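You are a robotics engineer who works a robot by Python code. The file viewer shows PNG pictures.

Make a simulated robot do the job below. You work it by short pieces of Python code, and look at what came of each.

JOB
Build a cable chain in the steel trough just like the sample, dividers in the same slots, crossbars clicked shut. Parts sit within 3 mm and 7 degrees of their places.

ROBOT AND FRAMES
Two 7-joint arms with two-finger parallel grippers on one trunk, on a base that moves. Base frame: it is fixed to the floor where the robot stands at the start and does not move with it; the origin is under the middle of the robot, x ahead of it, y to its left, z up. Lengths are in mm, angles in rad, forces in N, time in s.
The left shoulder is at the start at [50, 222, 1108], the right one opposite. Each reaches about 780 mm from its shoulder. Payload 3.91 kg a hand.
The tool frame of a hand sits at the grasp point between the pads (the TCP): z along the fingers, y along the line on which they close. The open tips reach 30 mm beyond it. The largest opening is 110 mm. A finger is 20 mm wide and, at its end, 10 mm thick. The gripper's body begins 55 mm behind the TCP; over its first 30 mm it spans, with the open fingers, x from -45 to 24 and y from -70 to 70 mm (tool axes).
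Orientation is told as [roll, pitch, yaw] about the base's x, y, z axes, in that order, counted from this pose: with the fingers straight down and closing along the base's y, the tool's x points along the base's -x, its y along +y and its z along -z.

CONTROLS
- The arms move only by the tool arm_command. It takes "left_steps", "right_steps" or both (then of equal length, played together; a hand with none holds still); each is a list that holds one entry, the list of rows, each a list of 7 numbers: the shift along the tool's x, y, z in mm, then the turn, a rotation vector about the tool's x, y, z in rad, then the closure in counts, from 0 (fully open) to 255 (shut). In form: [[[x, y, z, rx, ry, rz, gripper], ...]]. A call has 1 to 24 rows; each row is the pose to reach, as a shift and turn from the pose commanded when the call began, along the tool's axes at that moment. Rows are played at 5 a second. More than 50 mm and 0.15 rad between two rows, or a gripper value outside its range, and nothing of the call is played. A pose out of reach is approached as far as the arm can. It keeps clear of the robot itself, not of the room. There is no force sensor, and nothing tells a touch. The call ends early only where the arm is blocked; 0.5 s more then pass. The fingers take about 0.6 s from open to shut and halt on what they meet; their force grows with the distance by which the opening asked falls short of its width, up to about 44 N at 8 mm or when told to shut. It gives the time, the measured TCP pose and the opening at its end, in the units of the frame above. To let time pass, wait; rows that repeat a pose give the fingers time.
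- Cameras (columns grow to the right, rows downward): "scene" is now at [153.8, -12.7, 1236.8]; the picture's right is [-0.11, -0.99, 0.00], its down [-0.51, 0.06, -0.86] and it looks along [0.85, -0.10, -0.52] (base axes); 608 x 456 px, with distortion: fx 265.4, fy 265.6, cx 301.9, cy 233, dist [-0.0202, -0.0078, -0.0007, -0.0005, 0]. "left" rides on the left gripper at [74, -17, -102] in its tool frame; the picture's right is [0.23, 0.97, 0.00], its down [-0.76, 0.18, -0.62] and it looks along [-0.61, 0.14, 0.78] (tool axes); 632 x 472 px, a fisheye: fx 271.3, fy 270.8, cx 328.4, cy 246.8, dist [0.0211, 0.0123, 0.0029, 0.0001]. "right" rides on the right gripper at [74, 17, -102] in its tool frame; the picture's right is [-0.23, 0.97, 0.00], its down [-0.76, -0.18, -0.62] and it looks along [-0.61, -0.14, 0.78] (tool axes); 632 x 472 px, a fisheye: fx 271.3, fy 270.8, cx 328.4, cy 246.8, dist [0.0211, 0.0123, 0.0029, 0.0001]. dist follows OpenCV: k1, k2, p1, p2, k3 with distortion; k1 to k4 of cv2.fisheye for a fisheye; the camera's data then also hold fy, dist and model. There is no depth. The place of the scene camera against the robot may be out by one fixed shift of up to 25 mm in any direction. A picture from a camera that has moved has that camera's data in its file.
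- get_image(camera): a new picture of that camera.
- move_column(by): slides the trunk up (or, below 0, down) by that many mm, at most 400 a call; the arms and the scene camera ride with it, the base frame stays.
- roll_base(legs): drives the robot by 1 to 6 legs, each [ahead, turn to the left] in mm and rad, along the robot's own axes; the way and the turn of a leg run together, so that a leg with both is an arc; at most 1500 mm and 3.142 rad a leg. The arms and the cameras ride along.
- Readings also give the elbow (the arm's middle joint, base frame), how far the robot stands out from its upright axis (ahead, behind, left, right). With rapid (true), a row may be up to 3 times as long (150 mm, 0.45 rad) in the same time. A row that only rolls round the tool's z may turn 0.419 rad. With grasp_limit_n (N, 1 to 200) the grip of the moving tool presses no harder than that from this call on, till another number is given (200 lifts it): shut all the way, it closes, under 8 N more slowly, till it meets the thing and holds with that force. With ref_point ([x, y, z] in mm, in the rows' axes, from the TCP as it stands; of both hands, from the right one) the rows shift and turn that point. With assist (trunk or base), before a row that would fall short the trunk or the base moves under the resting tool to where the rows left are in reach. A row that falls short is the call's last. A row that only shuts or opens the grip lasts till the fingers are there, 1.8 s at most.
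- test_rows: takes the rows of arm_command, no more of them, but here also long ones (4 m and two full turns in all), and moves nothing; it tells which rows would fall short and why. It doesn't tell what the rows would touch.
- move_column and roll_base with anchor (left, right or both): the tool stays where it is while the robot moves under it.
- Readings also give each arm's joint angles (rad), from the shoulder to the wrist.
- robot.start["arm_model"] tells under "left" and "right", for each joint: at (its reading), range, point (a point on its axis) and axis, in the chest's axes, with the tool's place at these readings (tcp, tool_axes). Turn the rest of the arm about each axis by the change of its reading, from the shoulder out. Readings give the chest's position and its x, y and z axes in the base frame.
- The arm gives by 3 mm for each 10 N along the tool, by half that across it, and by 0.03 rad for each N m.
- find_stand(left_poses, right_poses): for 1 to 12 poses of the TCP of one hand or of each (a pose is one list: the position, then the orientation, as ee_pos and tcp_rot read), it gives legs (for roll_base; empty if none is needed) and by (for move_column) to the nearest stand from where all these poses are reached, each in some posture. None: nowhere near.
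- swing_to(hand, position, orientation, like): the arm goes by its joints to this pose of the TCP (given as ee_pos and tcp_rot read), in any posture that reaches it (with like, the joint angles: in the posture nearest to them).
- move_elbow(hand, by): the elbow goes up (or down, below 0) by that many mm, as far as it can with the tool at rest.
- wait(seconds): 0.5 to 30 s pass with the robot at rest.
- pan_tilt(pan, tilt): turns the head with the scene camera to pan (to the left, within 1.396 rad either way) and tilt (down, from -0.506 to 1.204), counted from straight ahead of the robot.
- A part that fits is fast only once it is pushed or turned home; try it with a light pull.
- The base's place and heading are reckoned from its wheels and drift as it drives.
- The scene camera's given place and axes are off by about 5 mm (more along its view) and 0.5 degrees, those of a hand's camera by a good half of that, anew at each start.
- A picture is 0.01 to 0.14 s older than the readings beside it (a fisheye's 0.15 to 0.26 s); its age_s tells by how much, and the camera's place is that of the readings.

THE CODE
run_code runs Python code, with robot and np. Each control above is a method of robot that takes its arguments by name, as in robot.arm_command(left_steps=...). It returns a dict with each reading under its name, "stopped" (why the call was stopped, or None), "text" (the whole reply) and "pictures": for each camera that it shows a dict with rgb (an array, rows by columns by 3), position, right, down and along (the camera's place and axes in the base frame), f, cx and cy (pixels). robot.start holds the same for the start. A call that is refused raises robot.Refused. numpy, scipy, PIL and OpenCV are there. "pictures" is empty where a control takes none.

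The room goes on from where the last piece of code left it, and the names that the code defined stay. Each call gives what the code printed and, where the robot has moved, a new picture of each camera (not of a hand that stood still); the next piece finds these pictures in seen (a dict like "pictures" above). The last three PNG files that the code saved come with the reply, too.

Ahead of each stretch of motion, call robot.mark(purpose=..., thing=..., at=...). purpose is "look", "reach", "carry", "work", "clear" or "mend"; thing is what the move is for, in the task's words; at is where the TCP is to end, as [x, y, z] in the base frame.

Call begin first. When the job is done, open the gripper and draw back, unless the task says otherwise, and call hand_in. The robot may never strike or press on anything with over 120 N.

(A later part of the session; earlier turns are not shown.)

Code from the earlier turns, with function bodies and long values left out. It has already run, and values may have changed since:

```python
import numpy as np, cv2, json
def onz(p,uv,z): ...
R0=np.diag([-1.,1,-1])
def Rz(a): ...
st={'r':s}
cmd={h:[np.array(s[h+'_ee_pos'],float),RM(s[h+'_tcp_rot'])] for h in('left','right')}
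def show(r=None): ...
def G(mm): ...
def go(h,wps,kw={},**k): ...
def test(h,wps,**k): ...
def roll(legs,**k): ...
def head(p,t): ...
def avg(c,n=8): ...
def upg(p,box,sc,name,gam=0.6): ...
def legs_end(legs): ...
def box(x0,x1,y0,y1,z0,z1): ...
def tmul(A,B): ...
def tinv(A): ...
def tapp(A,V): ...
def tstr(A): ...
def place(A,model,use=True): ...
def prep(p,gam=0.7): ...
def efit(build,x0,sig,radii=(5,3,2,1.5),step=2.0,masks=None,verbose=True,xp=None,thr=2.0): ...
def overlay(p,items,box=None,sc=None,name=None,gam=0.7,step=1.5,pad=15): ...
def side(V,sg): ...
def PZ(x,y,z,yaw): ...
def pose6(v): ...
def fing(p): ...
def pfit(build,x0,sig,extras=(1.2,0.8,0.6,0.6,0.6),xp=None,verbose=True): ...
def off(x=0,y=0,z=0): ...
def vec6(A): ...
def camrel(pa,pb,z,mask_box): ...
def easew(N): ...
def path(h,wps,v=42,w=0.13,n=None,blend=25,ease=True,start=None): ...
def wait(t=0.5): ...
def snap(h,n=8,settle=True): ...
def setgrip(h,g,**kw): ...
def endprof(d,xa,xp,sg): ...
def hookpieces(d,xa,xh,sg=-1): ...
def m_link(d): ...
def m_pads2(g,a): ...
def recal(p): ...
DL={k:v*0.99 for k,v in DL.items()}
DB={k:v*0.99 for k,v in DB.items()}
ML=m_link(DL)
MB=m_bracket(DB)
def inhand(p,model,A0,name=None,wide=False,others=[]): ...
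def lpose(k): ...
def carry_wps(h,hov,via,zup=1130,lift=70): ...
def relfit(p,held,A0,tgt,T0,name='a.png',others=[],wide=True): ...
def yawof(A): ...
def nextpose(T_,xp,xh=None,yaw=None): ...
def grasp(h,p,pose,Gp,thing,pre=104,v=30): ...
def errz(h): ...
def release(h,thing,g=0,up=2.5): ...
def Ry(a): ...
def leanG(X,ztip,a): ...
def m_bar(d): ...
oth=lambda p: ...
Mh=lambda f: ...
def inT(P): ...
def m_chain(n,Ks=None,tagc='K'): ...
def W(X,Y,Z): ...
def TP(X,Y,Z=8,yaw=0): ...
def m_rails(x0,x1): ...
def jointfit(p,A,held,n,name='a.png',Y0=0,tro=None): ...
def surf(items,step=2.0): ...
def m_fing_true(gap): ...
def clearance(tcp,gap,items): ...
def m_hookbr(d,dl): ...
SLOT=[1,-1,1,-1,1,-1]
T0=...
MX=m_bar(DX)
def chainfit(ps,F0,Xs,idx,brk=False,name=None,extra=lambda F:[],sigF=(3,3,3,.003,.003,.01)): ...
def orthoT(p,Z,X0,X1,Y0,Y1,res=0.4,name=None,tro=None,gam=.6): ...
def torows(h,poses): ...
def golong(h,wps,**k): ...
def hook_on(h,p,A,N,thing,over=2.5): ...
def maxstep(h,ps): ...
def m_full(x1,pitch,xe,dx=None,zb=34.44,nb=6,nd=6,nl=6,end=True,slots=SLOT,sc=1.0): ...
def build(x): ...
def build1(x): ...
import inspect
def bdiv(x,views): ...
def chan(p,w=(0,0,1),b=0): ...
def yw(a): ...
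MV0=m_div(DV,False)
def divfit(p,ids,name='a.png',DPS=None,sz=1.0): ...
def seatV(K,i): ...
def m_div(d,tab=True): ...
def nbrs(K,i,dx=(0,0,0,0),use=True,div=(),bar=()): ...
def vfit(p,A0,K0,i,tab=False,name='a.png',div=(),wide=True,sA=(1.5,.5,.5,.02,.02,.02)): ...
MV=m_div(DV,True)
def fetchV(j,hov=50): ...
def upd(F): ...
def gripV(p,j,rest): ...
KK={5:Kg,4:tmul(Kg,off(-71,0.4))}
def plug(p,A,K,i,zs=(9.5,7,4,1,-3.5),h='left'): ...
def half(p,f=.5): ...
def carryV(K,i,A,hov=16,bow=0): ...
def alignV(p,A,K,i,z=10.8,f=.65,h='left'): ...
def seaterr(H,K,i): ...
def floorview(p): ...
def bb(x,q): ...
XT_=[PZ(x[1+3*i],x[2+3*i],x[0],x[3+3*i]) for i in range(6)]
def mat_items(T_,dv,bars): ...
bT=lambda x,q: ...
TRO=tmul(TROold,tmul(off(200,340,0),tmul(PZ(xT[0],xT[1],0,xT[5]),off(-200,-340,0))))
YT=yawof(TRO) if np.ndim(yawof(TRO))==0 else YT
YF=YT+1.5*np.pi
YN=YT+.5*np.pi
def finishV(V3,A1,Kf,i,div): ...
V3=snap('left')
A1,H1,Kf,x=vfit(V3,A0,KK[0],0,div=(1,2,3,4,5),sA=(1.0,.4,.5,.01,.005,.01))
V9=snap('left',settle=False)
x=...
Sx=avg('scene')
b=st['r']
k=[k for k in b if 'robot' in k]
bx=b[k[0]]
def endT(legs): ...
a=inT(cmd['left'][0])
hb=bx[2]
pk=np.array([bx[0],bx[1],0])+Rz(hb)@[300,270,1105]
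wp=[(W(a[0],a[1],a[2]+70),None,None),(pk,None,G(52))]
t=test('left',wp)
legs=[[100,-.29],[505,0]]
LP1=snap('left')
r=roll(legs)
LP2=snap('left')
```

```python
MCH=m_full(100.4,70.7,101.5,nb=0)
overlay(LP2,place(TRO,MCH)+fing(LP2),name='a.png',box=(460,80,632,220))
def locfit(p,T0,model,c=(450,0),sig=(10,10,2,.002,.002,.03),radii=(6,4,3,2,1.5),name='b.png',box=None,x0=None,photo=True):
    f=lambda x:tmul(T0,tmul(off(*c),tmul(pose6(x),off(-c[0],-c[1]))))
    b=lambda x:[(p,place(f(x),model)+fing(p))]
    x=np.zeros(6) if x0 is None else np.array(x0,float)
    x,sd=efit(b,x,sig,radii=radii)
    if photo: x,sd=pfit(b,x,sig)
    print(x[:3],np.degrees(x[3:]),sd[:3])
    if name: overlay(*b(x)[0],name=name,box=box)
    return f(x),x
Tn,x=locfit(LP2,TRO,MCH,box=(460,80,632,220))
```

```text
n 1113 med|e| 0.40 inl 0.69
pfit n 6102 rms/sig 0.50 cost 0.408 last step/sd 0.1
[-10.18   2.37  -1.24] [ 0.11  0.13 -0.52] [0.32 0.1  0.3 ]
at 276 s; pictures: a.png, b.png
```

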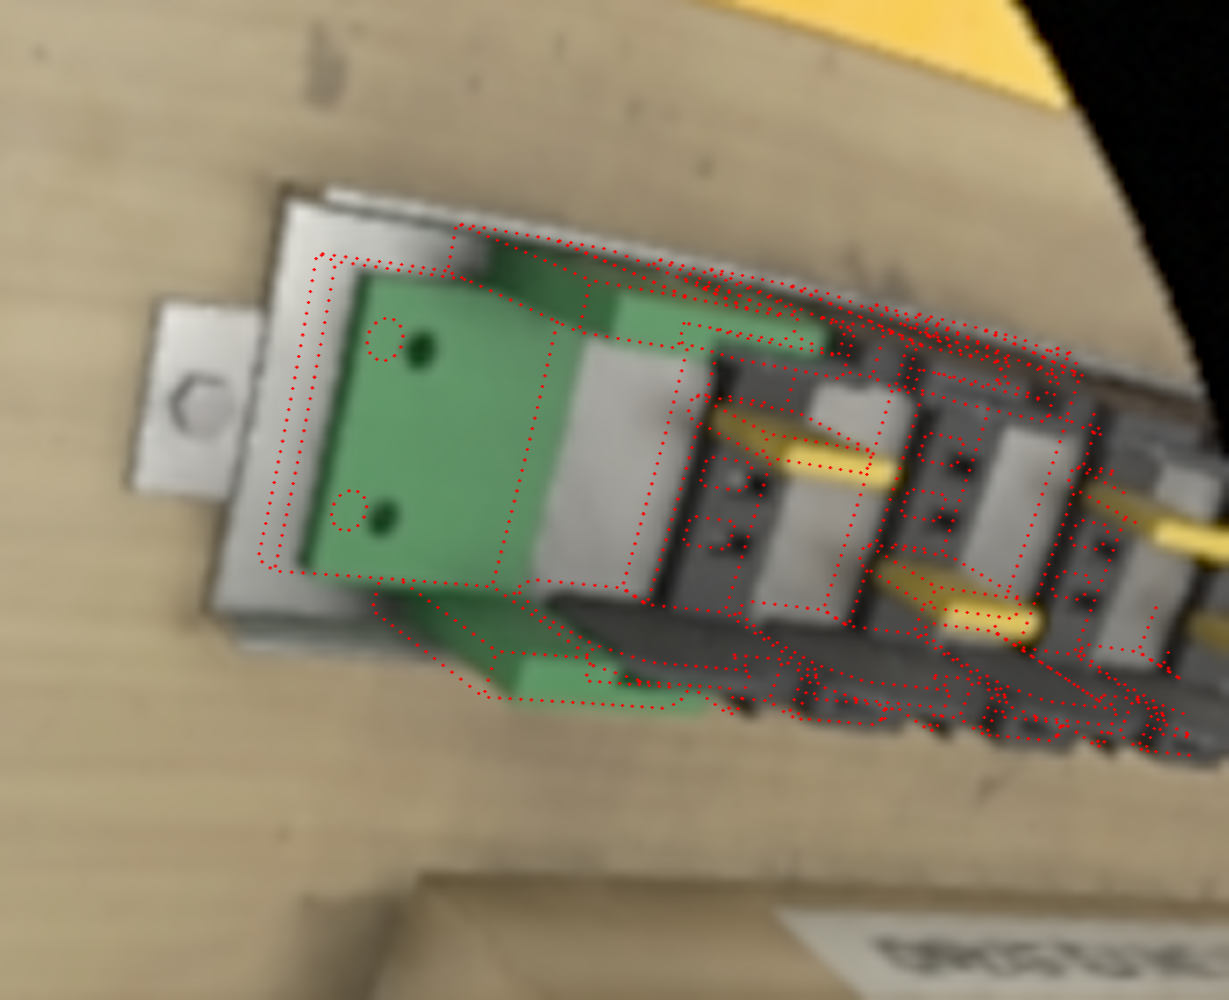

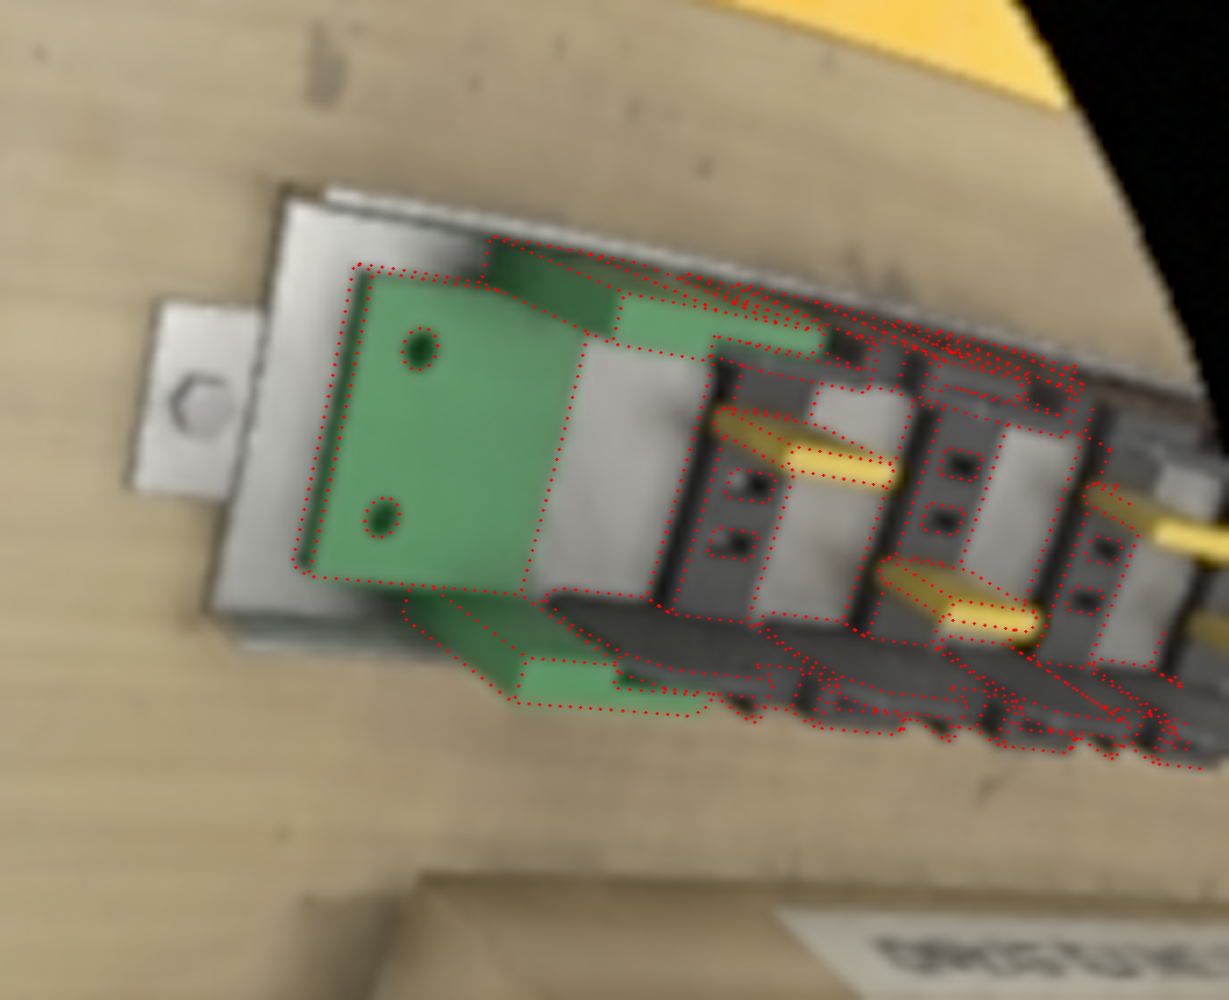

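```python
def setTRO(Tn,z=None):
    global TRO,YT,YF,YN
    YT=float(np.arctan2(Tn[1][1,0],Tn[1][0,0])); c=tapp(Tn,[300,0,0]); o=c-Rz(YT)@[300,0,0]
    TRO=PZ(o[0],o[1],TRO[0][2] if z is None else z,YT); YF=YT+1.5*np.pi; YN=YT+.5*np.pi; print('TRO',tstr(TRO))
setTRO(Tn)
bx=st['r']['robot x, y, heading']; print('base T',inT(np.array([bx[0],bx[1],864.6])),'rel',bx[2]-YT-np.pi/2)
for a in (2.3,2.35,2.4,2.45):
    h=bx[2]+a; sh=inT(np.array([bx[0],bx[1],1230.])+Rz(h)@[50,-222,0])
    print(a,round(h-YT-np.pi/2,2),sh.round(0),[round(np.linalg.norm(np.array(q)+[0,0,190]-sh)) for q in [(453,0,66),(453,0,170),(100,0,66),(319,339,38),(594,339,38)]])
```

```text
TRO [481.01 267.86 864.6 ] rpy(deg) [  0.     0.   -87.67]
base T [ 540.26 -311.4     0.  ] rel -1.496616325533976
2.3 0.8 [ 658. -117.  365.] [260, 236, 581, 585, 481]
2.35 0.85 [ 649. -111.  365.] [250, 225, 570, 575, 474]
2.4 0.9 [ 638. -106.  365.] [240, 214, 560, 565, 468]
2.45 0.95 [ 628. -101.  365.] [230, 202, 549, 555, 463]
at 276 s; pictures: none, as the robot has not moved
```

```python
robot.mark(purpose='reach',thing='crossbar',at=list(W(594,339,40)))
r=roll([[0,2.38]]); show(); assert not r['stopped']
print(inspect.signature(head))
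head(-0.4,0.85)
R8=snap('right'); LP3=snap('left',settle=False); S4=avg('scene')
overlay(R8,place(TRO,MCH)+fing(R8),name='a.png',box=(0,0,632,472))
overlay(S4,place(TRO,MCH),name='b.png')
```

```text
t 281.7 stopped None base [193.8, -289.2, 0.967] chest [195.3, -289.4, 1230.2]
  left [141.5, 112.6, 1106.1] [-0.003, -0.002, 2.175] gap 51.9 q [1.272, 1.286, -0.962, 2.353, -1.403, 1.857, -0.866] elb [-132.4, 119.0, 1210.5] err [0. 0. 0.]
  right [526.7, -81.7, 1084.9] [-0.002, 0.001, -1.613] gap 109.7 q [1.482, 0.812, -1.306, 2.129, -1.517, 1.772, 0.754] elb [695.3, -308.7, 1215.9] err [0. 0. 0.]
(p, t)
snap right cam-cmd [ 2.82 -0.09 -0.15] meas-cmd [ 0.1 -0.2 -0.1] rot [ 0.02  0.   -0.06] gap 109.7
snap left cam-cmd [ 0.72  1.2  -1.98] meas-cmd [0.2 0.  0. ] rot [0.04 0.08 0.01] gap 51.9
at 284 s; pictures: scene, right, left, a.png, b.png
```

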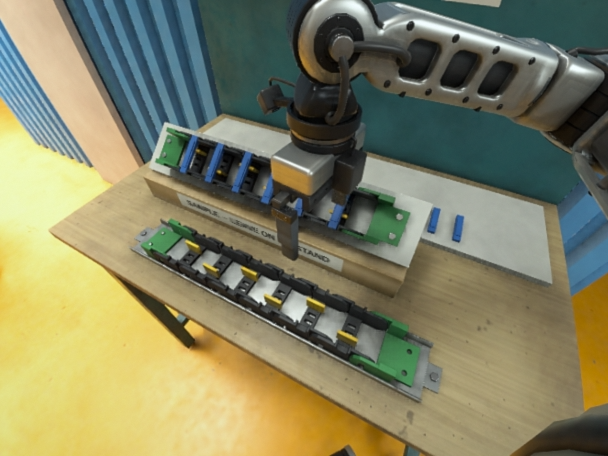

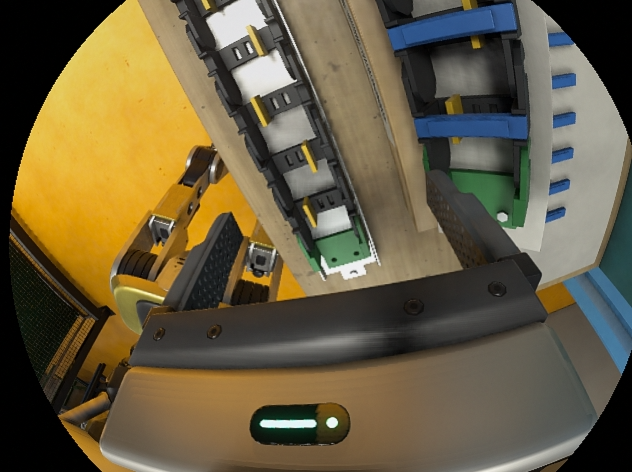

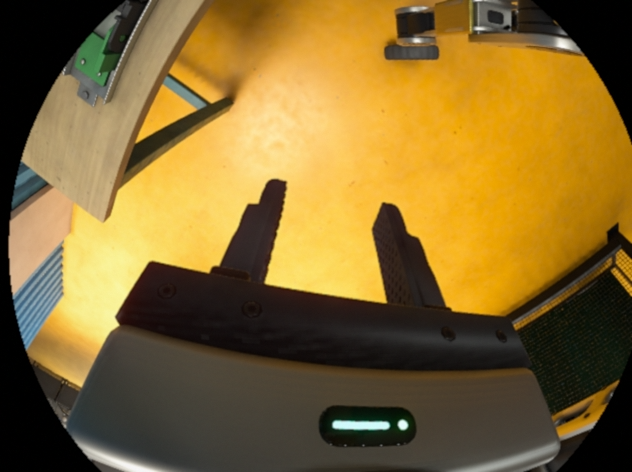

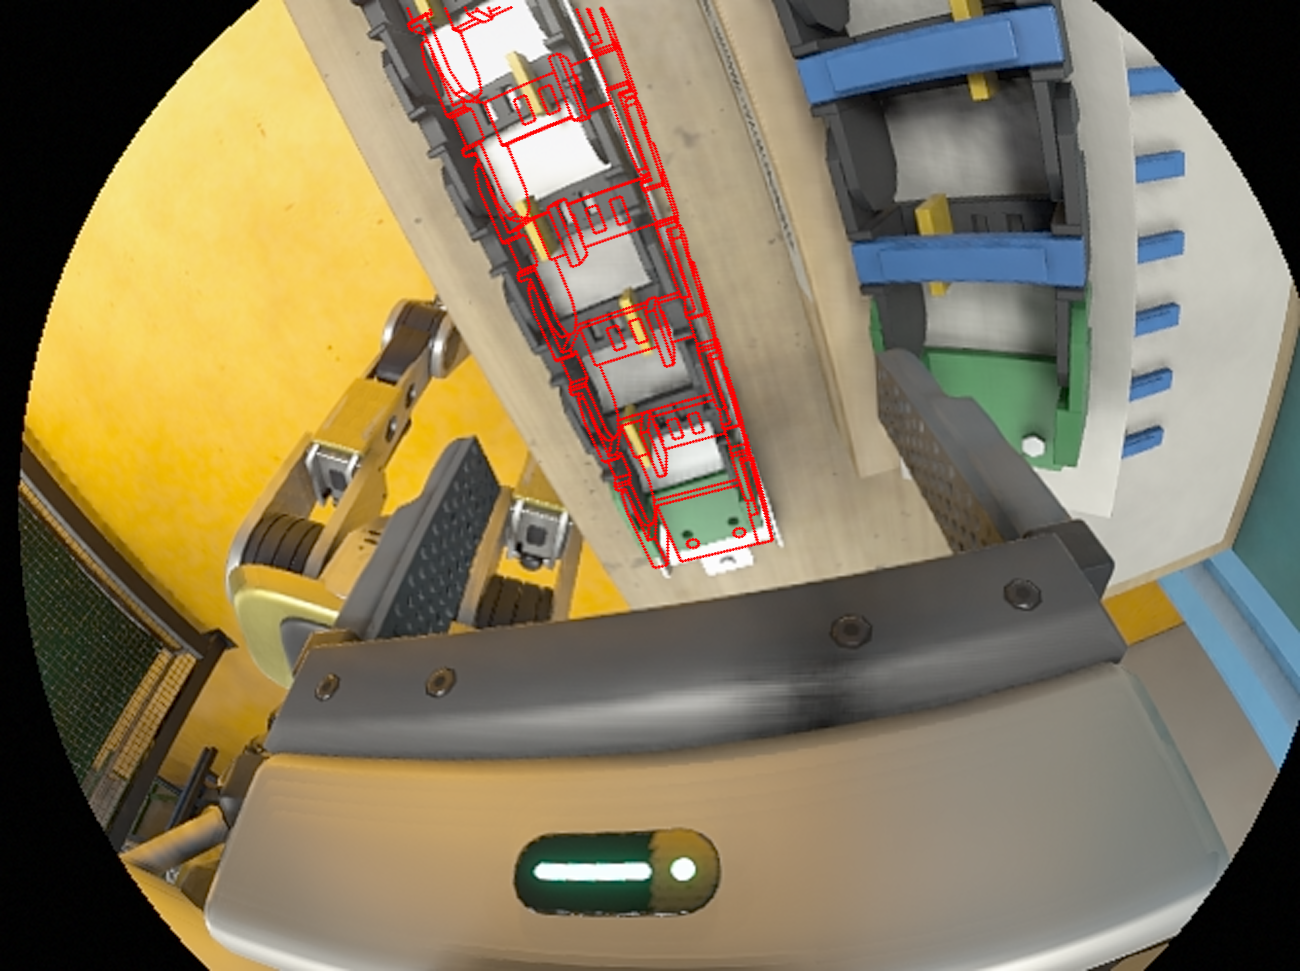

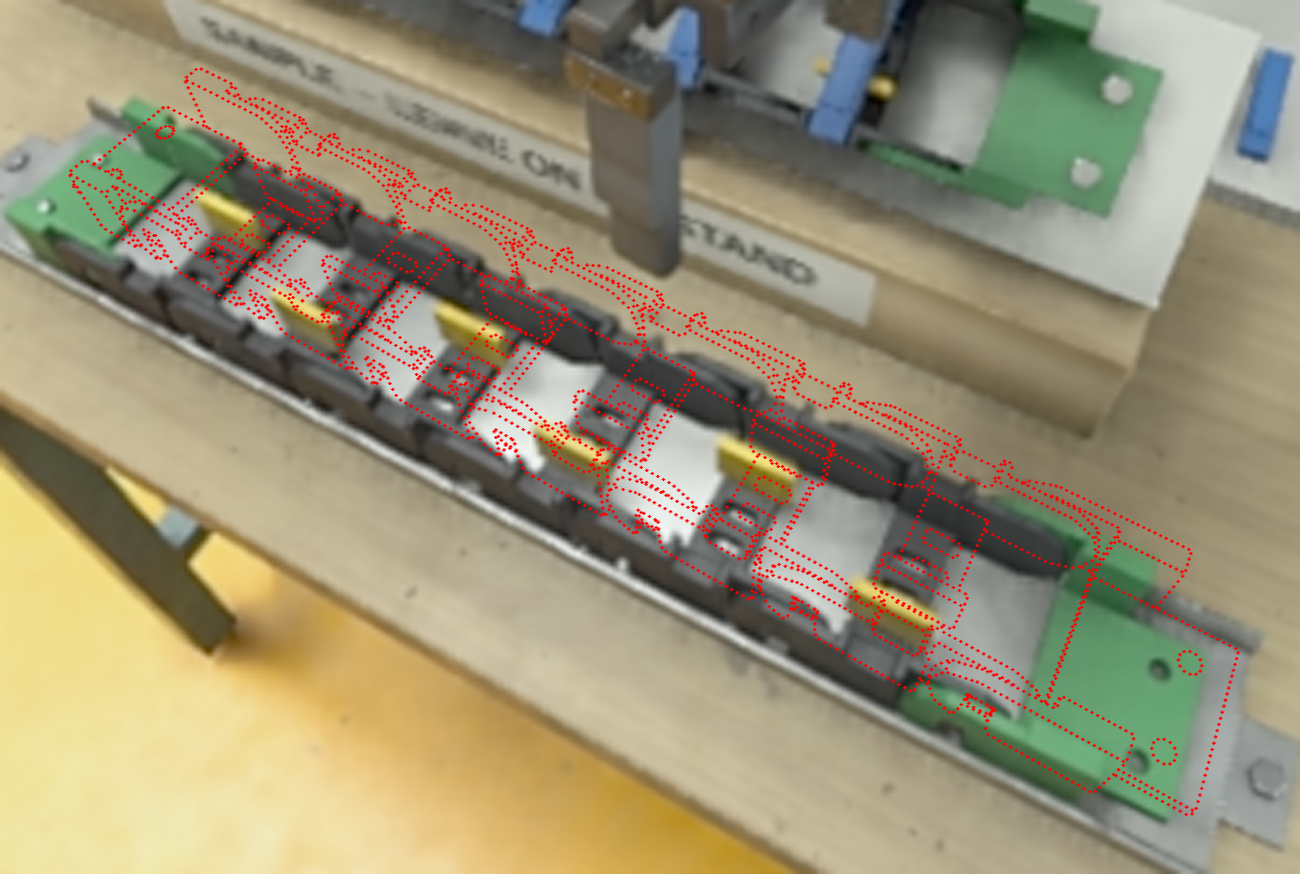

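```python
z0=TRO[0][2]
h1=onz(R8,np.array([[333.5,259.1],[356.3,253.3]]),z0+6.2).mean(0); d3=onz(R8,np.array([[256.,42.]]),z0+33.6)[0]
print(inT(h1),inT(d3))
a=np.arctan2(*(h1-d3)[[1,0]])-np.arctan2(-14,555.4-241.8)
T0=PZ(*(h1-Rz(a)@[555.4,0,0])[:2],z0,a); print(tstr(T0))
Tn,x=locfit(R8,T0,MCH,c=(380,0),sig=(5,5,2,.002,.002,.02),radii=(4,3,2,1.5),name='a.png')
setTRO(Tn)
bx=st['r']['robot x, y, heading']; print('base T',inT(np.array([bx[0],bx[1],864.6])),'rel',bx[2]-YT-np.pi/2)
sh=inT(np.array([bx[0],bx[1],1230.])+Rz(bx[2])@[50,-222,0]); print(sh,[round(np.linalg.norm(np.array(q)+[0,0,190]-sh)) for q in [(453,0,66),(453,0,170),(100,0,66),(319,339,38),(594,339,38)]])
overlay(R8,sum([place(tmul(TRO,XT_[i]),MX,'X%d'%i) for i in range(6)],[]),name='b.png')
print(inT(cmd['right'][0]))
```

```text
Traceback (most recent call last):
  File "code141", line 3, in <module>
    print(inT(h1),inT(d3))
                  ~~~^^^^
  File "code63", line 9, in inT
    def inT(P): return tapp(tinv(TRO),P)
                       ~~~~^^^^^^^^^^^^^
ValueError: matmul: Input operand 0 does not have enough dimensions (has 0, gufunc core with signature (n?,k),(k,m?)->(n?,m?) requires 1)
at 284 s; pictures: none, as the robot has not moved
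```

```python
d3=onz(R8,np.array([[256.,42.]]),z0+33.6).reshape(-1)
print(inT(h1),inT(d3))
a=np.arctan2(*(h1-d3)[[1,0]])-np.arctan2(-14,555.4-241.8)
T0=PZ(*(h1-Rz(a)@[555.4,0,0])[:2],z0,a); print(tstr(T0))
Tn,x=locfit(R8,T0,MCH,c=(380,0),sig=(5,5,2,.002,.002,.02),radii=(4,3,2,1.5),name='a.png')
setTRO(Tn)
bx=st['r']['robot x, y, heading']; print('base T',inT(np.array([bx[0],bx[1],864.6])),'rel',bx[2]-YT-np.pi/2)
sh=inT(np.array([bx[0],bx[1],1230.])+Rz(bx[2])@[50,-222,0]); print(sh,[round(np.linalg.norm(np.array(q)+[0,0,190]-sh)) for q in [(453,0,66),(453,0,170),(100,0,66),(319,339,38),(594,339,38)]])
overlay(R8,sum([place(tmul(TRO,XT_[i]),MX,'X%d'%i) for i in range(6)],[]),name='b.png')
print(inT(cmd['right'][0]))
```

```text
[544.79  -1.58   6.2 ] [234.78  -3.11  33.6 ]
[451.54 276.6  864.6 ] rpy(deg) [  0.     0.   -84.83]
n 2475 med|e| 0.33 inl 0.75
pfit n 14683 rms/sig 0.64 cost 0.686 last step/sd 0.1
[ 0.89 -0.44 -0.7 ] [0.57 0.27 0.14] [0.03 0.03 0.07]
TRO [450.25 275.59 864.6 ] rpy(deg) [  0.     0.   -84.69]
base T [ 538.66 -307.58    0.  ] rel 0.874386902105527
[ 642.7 -105.2  365.4] [243, 217, 564, 567, 468]
[362.83  43.08 220.3 ]
at 284 s; pictures: a.png, b.png
```

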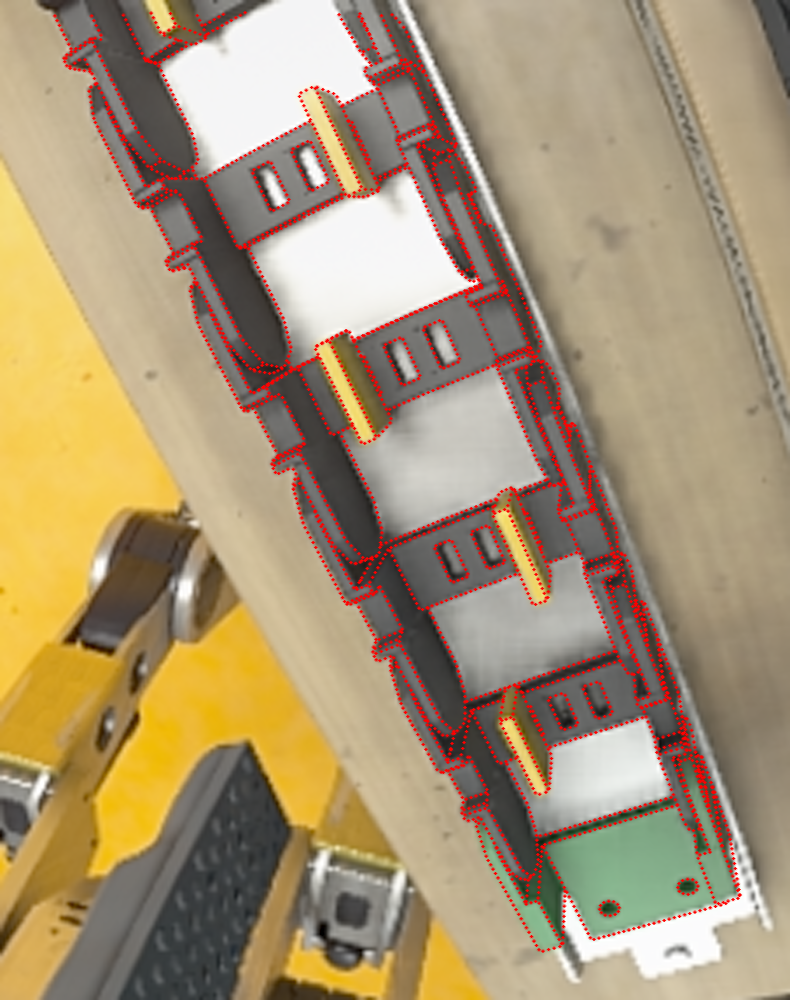

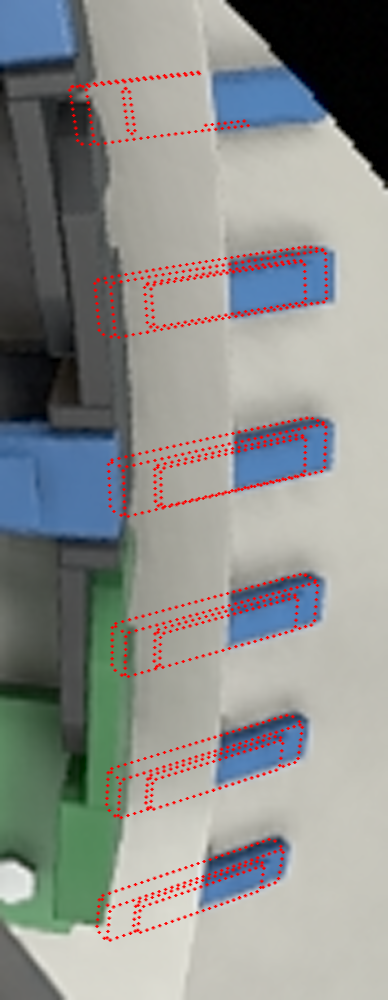

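```python
XP=[tmul(TRO,(t[0]*[1,1,0]+[0,0,7.6],t[1])) for t in XT_]
KK={i:TP(100.4+70.7*i,0,0,0) for i in range(6)}
def GX(i,tip=1.5): return (np.array([0,2.*SLOT[i],30+tip]),Rz(1.5*np.pi)@R0)
hv=tmul(XP[5],GX(5))
wp=[(W(420,130,250),yw(-1.95),G(80)),(W(540,290,240),yw(-2.65),G(42)),(hv[0]+[0,0,90],hv[1],None),(hv[0]+[0,0,45],hv[1],None)]
t=test('right',wp); print(t,len(path('right',wp))); assert t.startswith('every')
robot.mark(purpose='reach',thing='crossbar',at=list(hv[0]))
r=go('right',wp); show()
X1=snap('right'); upg(X1,(0,0,632,472),2,'b.png')
def barfit(p,ids,name='a.png',sz=1.5):
    pb=chan(p,(1,0,0)); prep(pb)
    P_=lambda x,j,i:(XP[i][0]+x[:3]+TRO[1]@[x[3+3*j],x[4+3*j],0],XP[i][1]@Rz(x[5+3*j]))
    b=lambda x,q:[(q,sum([place(P_(x,j,i),MX,'X%d'%i) for j,i in enumerate(ids)],[])+fing(q))]
    x0=np.zeros(3+3*len(ids)); s=np.r_[3,3,sz,[.3,.3,.005]*len(ids)]
    x,sd=efit(lambda x:b(x,pb),x0,s,radii=(6,4,3,2,1.5))
    s[3:]=[.5,.5,.03]*len(ids)
    x,sd=pfit(lambda x:b(x,p),x,s,xp=x0); print(x[:3],sd[:3],x[3:].reshape(-1,3))
    if name: overlay(*b(x,p)[0],name=name,step=2.5)
    F={i:P_(x,j,i) for j,i in enumerate(ids)}
    for i in F: print(i,tstr(tmul(tinv(TRO),F[i])))
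    return F
F=barfit(X1,[3,4,5])
```

```text
every row is in reach 15
t 287.3 stopped None base [193.8, -289.2, 0.967] chest [195.3, -289.4, 1230.2]
  left [141.7, 112.6, 1106.2] [-0.003, -0.002, 2.175] gap 51.9 q [1.272, 1.286, -0.962, 2.353, -1.403, 1.859, -0.866] elb [-135.3, 121.1, 1211.9] err [0.2 0.  0.1]
  right [842.5, -286.5, 948.5] [-0.001, -0.003, -3.037] gap 42.4 q [1.108, 1.487, -1.37, 1.508, -1.592, 1.309, 0.883] elb [672.8, -508.1, 1213.2] err [ 1.34 -1.69 -0.2 ]
snap right cam-cmd [ 0.39 -1.19  0.62] meas-cmd [ 1.14 -1.59 -0.1 ] rot [-0.    0.08  0.05] gap 42.4
n 793 med|e| 0.29 inl 0.80
pfit n 4895 rms/sig 0.57 cost 0.509 last step/sd 0.1
[-1.68  3.1  -0.74] [0.29 0.3  0.17] [[ 0.33  0.01  0.  ]
 [-0.22 -0.04 -0.  ]
 [-0.2  -0.01 -0.  ]]
3 [481.16 337.58   6.86] rpy(deg) [0.  0.  0.5]
4 [535.7  337.71   6.86] rpy(deg) [0.   0.   0.32]
5 [590.69 338.02   6.86] rpy(deg) [0.   0.   0.35]
at 288 s; pictures: scene, right, b.png, a.png
```

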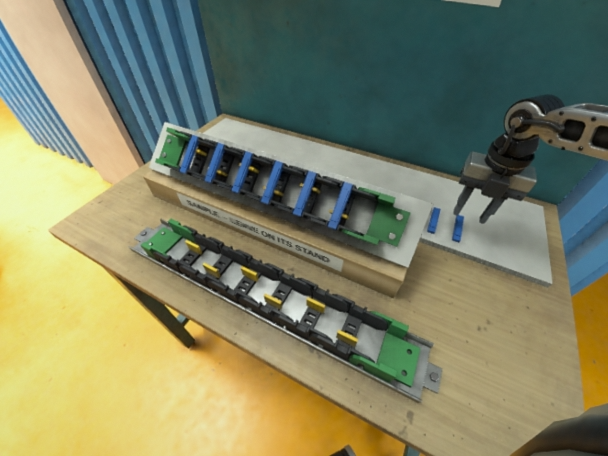

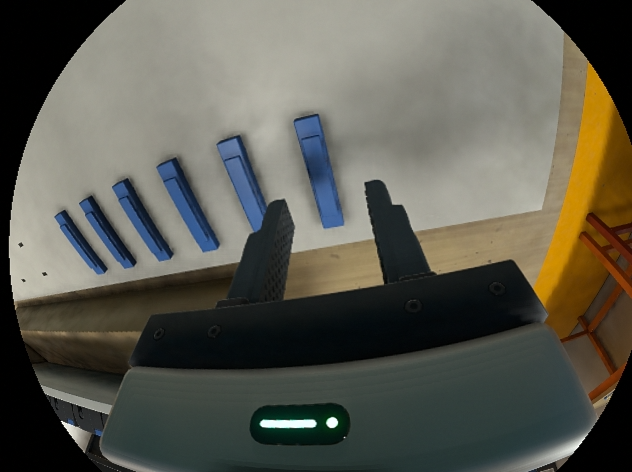

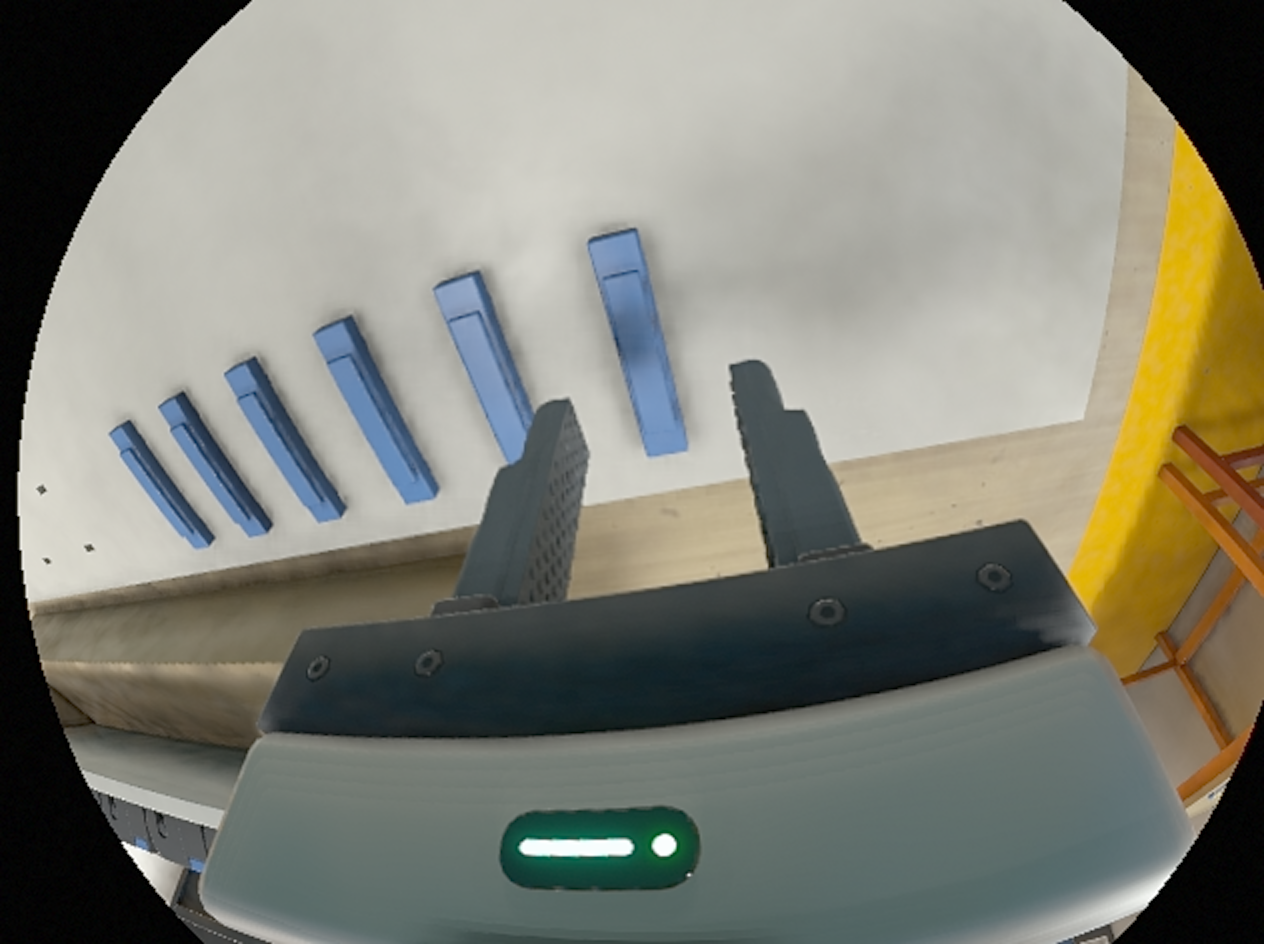

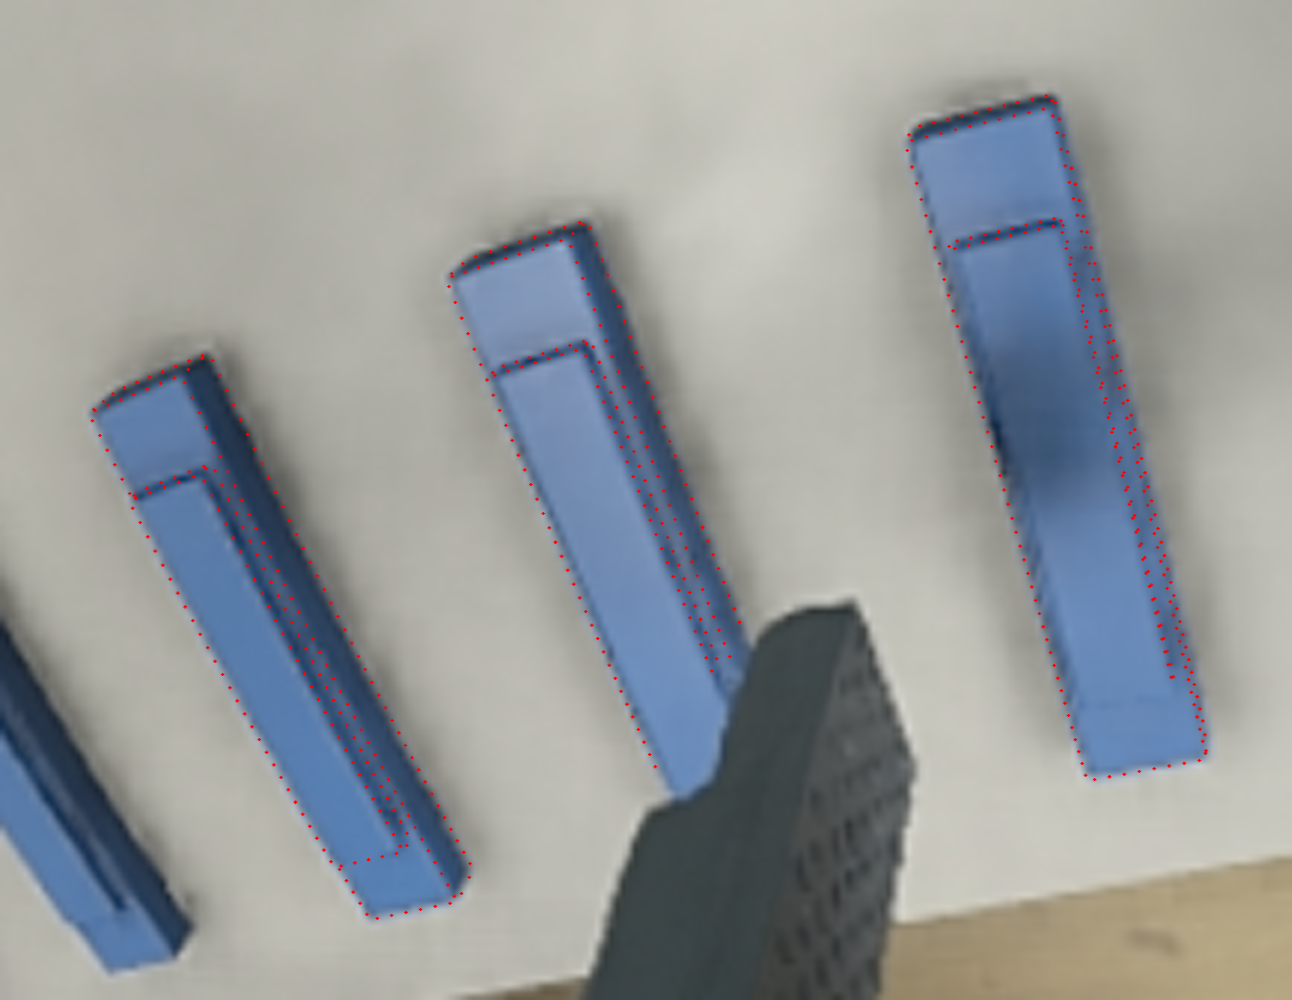

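```python
upg(X1,(100,100,360,270),6,'a.png',gam=.55)
upg(R8,(380,0,540,150),9,'b.png',gam=.55)
```

```text
at 288 s; pictures: a.png, b.png
```

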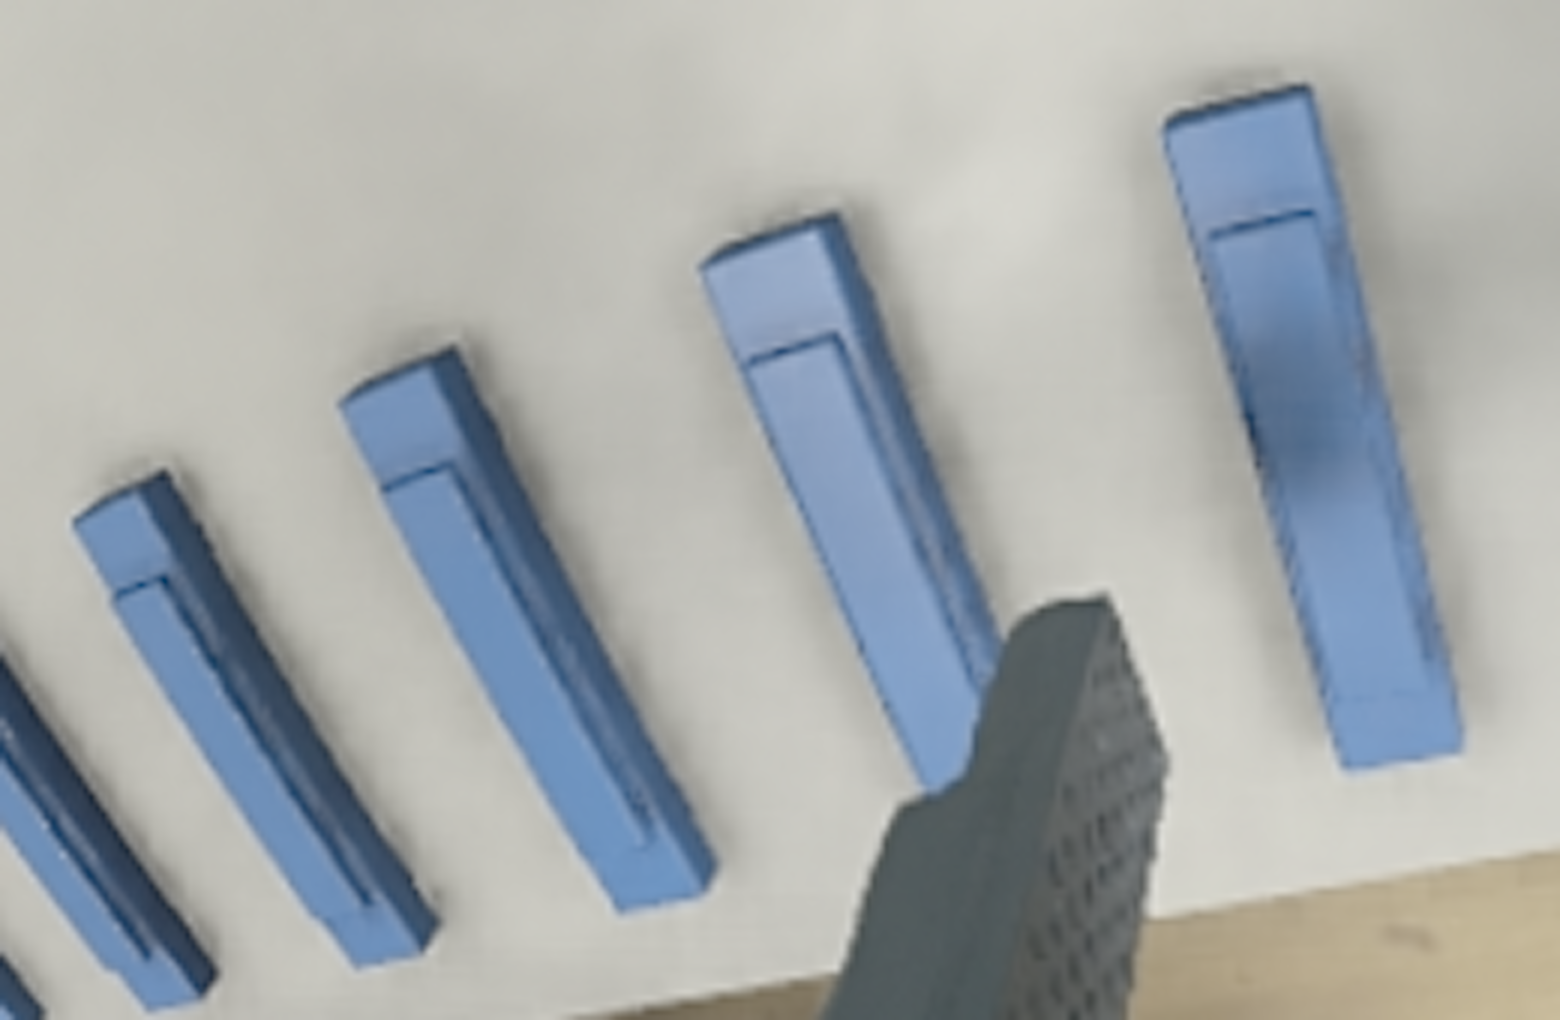

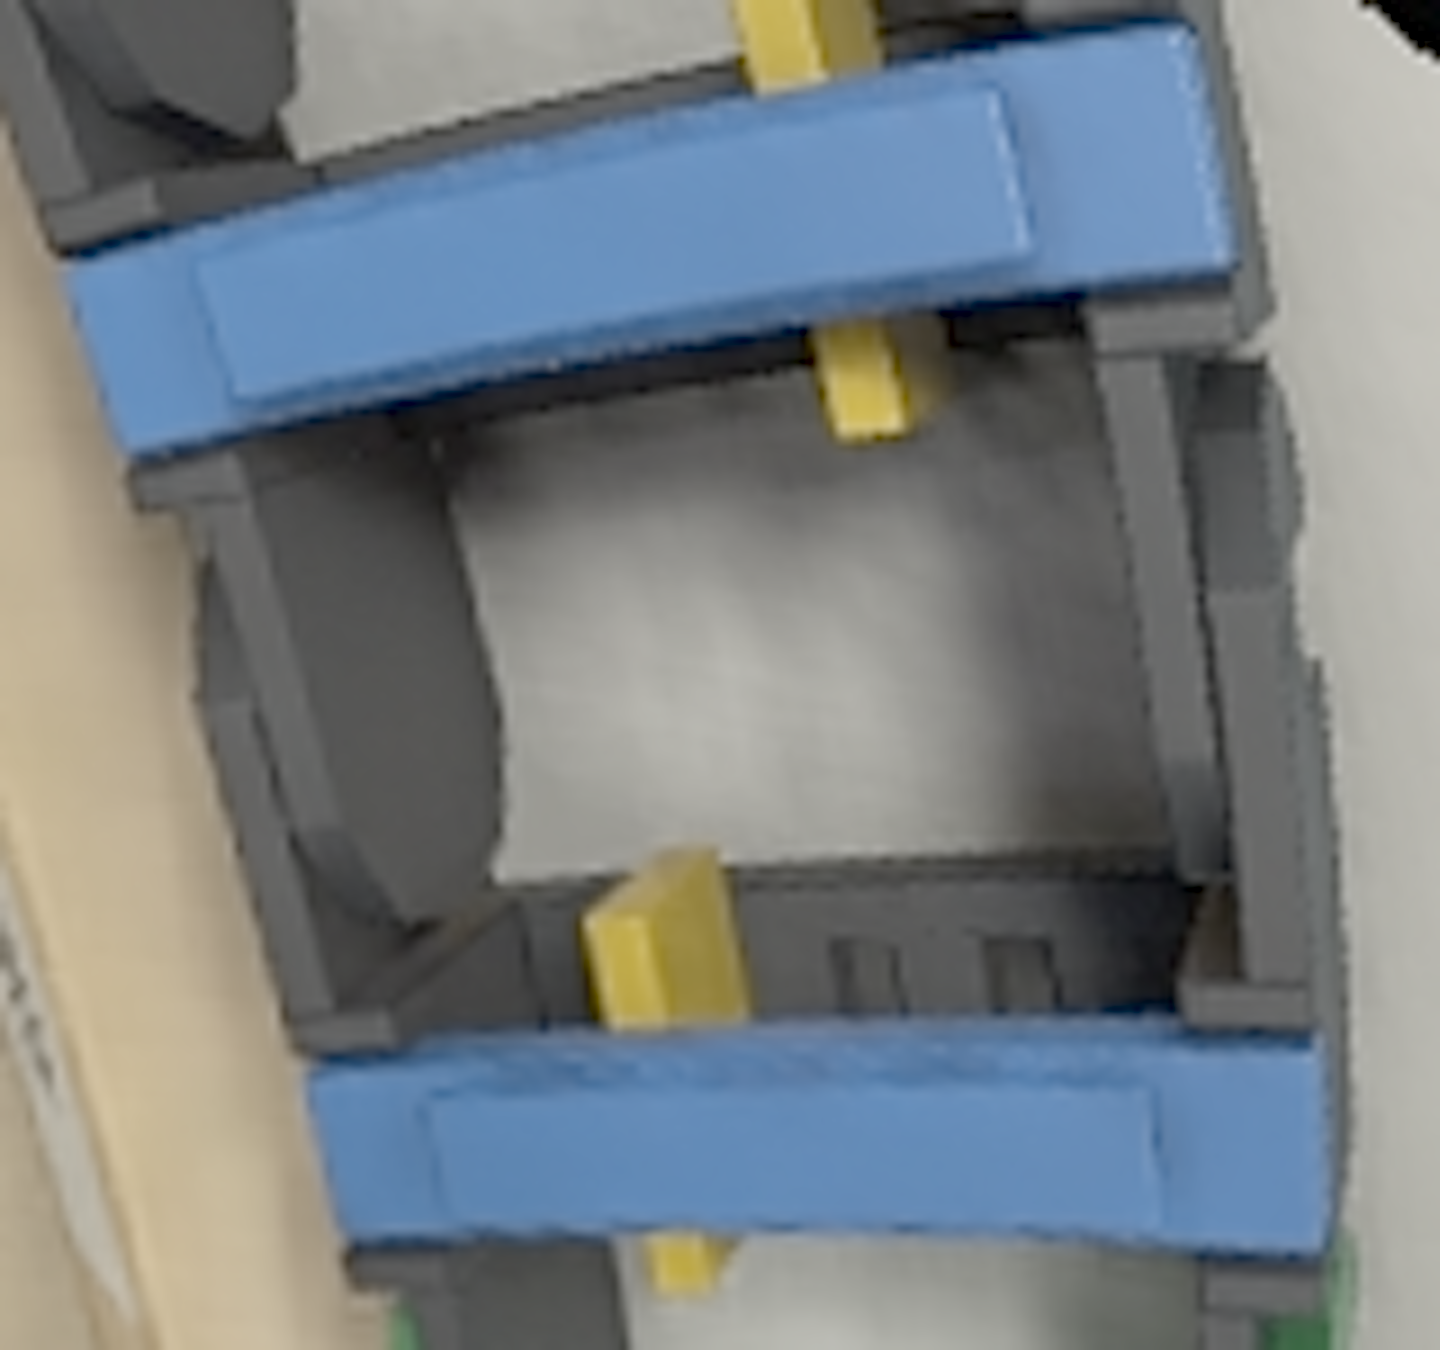

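```python
dsh=F[4][0]-XP[4][0]
for i in range(6): XP[i]=F[i] if i in F else (XP[i][0]+dsh,XP[i][1])
def gripX(p,j,i,rest):
    grasp('right',p,XP[j],GX(i),'crossbar',pre=30,v=26)
    q=snap('right',settle=False)
    A=tmul(tinv(q['tcp']),XP[j]); print(' kin',tstr(A))
    if rest:
        b=lambda x:[(q,sum([place((XP[k][0]+x[:3],XP[k][1]),MX,'D%d'%k) for k in rest],[])+place(tmul(q['tcp'],A),MX,False)+fing(q))]
        pb=chan(q,(1,0,0)); prep(pb)
        x,sd=efit(lambda x:[(pb,b(x)[0][1])],np.zeros(3),[2,2,1.5],radii=(4,3,2),verbose=False)
        x,sd=pfit(b,x,[2,2,1.5],xp=np.zeros(3),verbose=False); print(' shift',x,sd)
        A=tmul(tinv(q['tcp']),(XP[j][0]+x,XP[j][1])); print(' vis',tstr(A))
    return q,(A[0]*[1,0,1],tinv(GX(i))[1])
X2,A0=gripX(half(X1,.7),5,5,[3,4]); show()
A0=inhand(X2,MX,A0,name='a.png')
```

```text
gap 14.9
snap right cam-cmd [ 2.09 -1.72  2.13] meas-cmd [ 1.58 -1.37  1.43] rot [ 0.04  0.04 -0.35] gap 14.9
 kin [ 0.73 -0.68 33.09] rpy(deg) [179.95   0.04  89.61]
 shift [ 0.57 -0.25  1.33] [0.04 0.05 0.07]
 vis [ 1.28 -0.38 31.76] rpy(deg) [179.95   0.04  89.61]
t 289.3 stopped None base [193.8, -289.2, 0.967] chest [194.7, -289.1, 1230.9]
  left [141.5, 112.5, 1106.1] [-0.003, -0.002, 2.175] gap 51.9 q [1.269, 1.286, -0.963, 2.353, -1.407, 1.855, -0.866] elb [-137.8, 121.9, 1211.6] err [ 0.  -0.1  0. ]
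  right [840.5, -281.9, 904.2] [0.0, 0.0, -3.049] gap 14.9 q [1.1, 1.428, -1.492, 1.45, -1.592, 1.18, 0.897] elb [679.0, -495.6, 1203.1] err [ 1.58 -1.37  1.43]
pfit n 1586 rms/sig 0.58 cost 0.541 last step/sd 0.2
 ppose [ 842.4  -281.86  873.59] [  0.86  -0.63 -84.61] sd [0.11 0.06 0.24] [0.19 0.38 0.07]
 in hand [ 1.63 -0.05 30.96] rpy(deg) [-179.19    0.67   89.87]
at 289 s; pictures: scene, right, a.png
```

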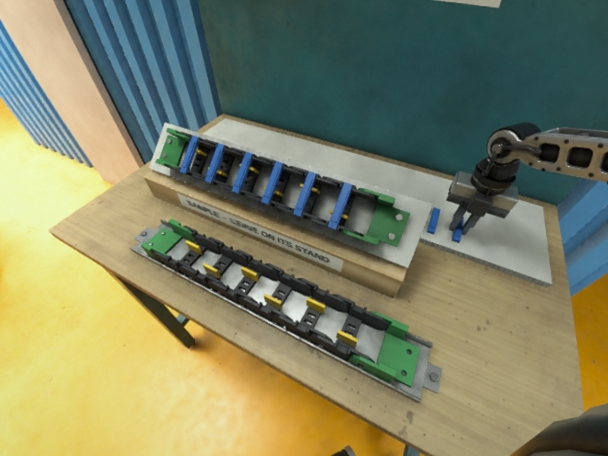

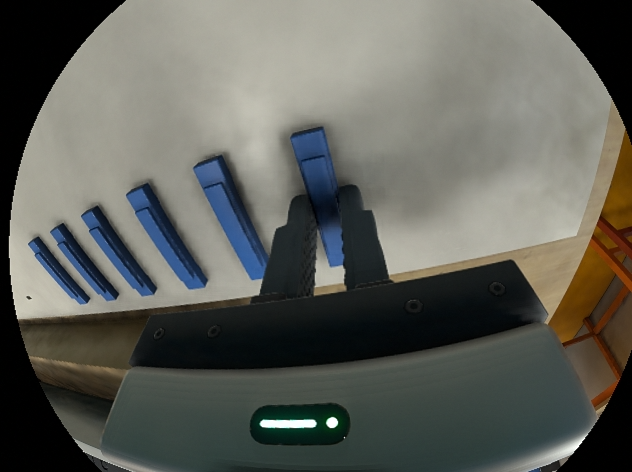

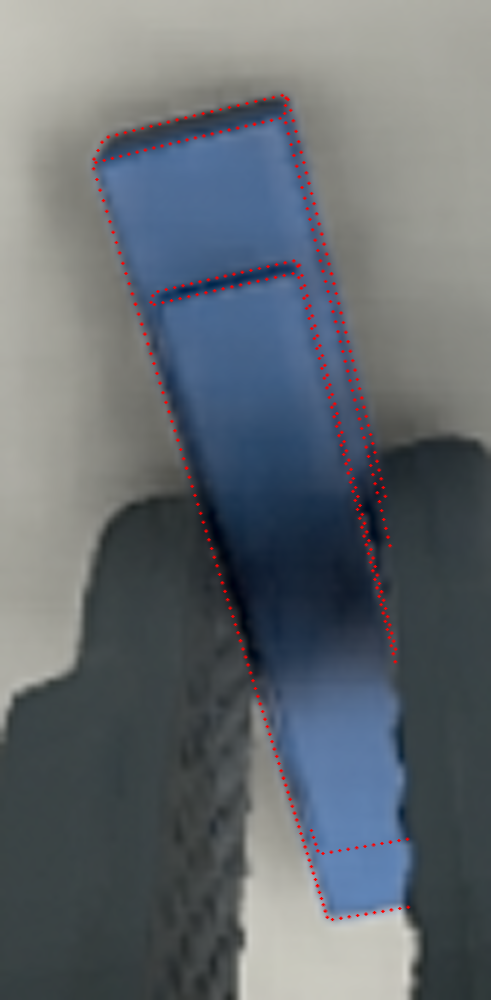

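```python
def seatX(K): return tmul(K,PZ(0,0,DL['Hn'],np.pi))
def carryX(K,i,A,hov=17,bow=0,zc=245):
    tg=tmul(seatX(K),tinv(A)); a=inT(cmd['right'][0]); b=inT(tg[0]); y0=YF
    f=lambda s:a[0]+(b[0]-a[0])*s
    return [(W(a[0],a[1],a[2]+40),None,None),(W(f(.2),305,zc-22),yw(y0+.6),None),(W(f(.6)+bow*.5,200,zc),yw(y0+1.4),None),(W(f(1)+bow,60,zc-20),yw(y0+2.5),None),(tg[0]+[0,0,hov+35]+TRO[1]@[bow*.4,0,0],tg[1],None),(tg[0]+[0,0,hov],tg[1],None)]
A0=(np.array([1.45,0,31.4]),tinv(GX(5))[1])
wp=carryX(KK[5],5,A0,bow=-20); t=test('right',wp,w=.19,v=44); print(t)
for q in path('right',wp,w=.19,v=44): print(inT(q[0]).round(0),np.linalg.norm(inT(q[0])+[0,0,190]-sh).round(0))
```

```text
every row is in reach
[589. 335.  64.] 457.0
[584. 329. 107.] 444.0
[576. 321. 149.] 432.0
[569. 312. 191.] 424.0
[558. 298. 222.] 415.0
[544. 274. 229.] 396.0
[528. 249. 235.] 377.0
[513. 225. 240.] 360.0
[499. 200. 244.] 344.0
[487. 176. 242.] 328.0
[476. 152. 238.] 313.0
[465. 128. 235.] 299.0
[454. 104. 231.] 287.0
[443.  80. 228.] 277.0
[436.  57. 217.] 267.0
[438.  40. 188.] 251.0
[442.  22. 156.] 239.0
[446.   6. 124.] 232.0
[451.   1.  97.] 233.0
[454.   1.  85.] 235.0
[454.   1.  83.] 236.0
at 289 s; pictures: scene
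```

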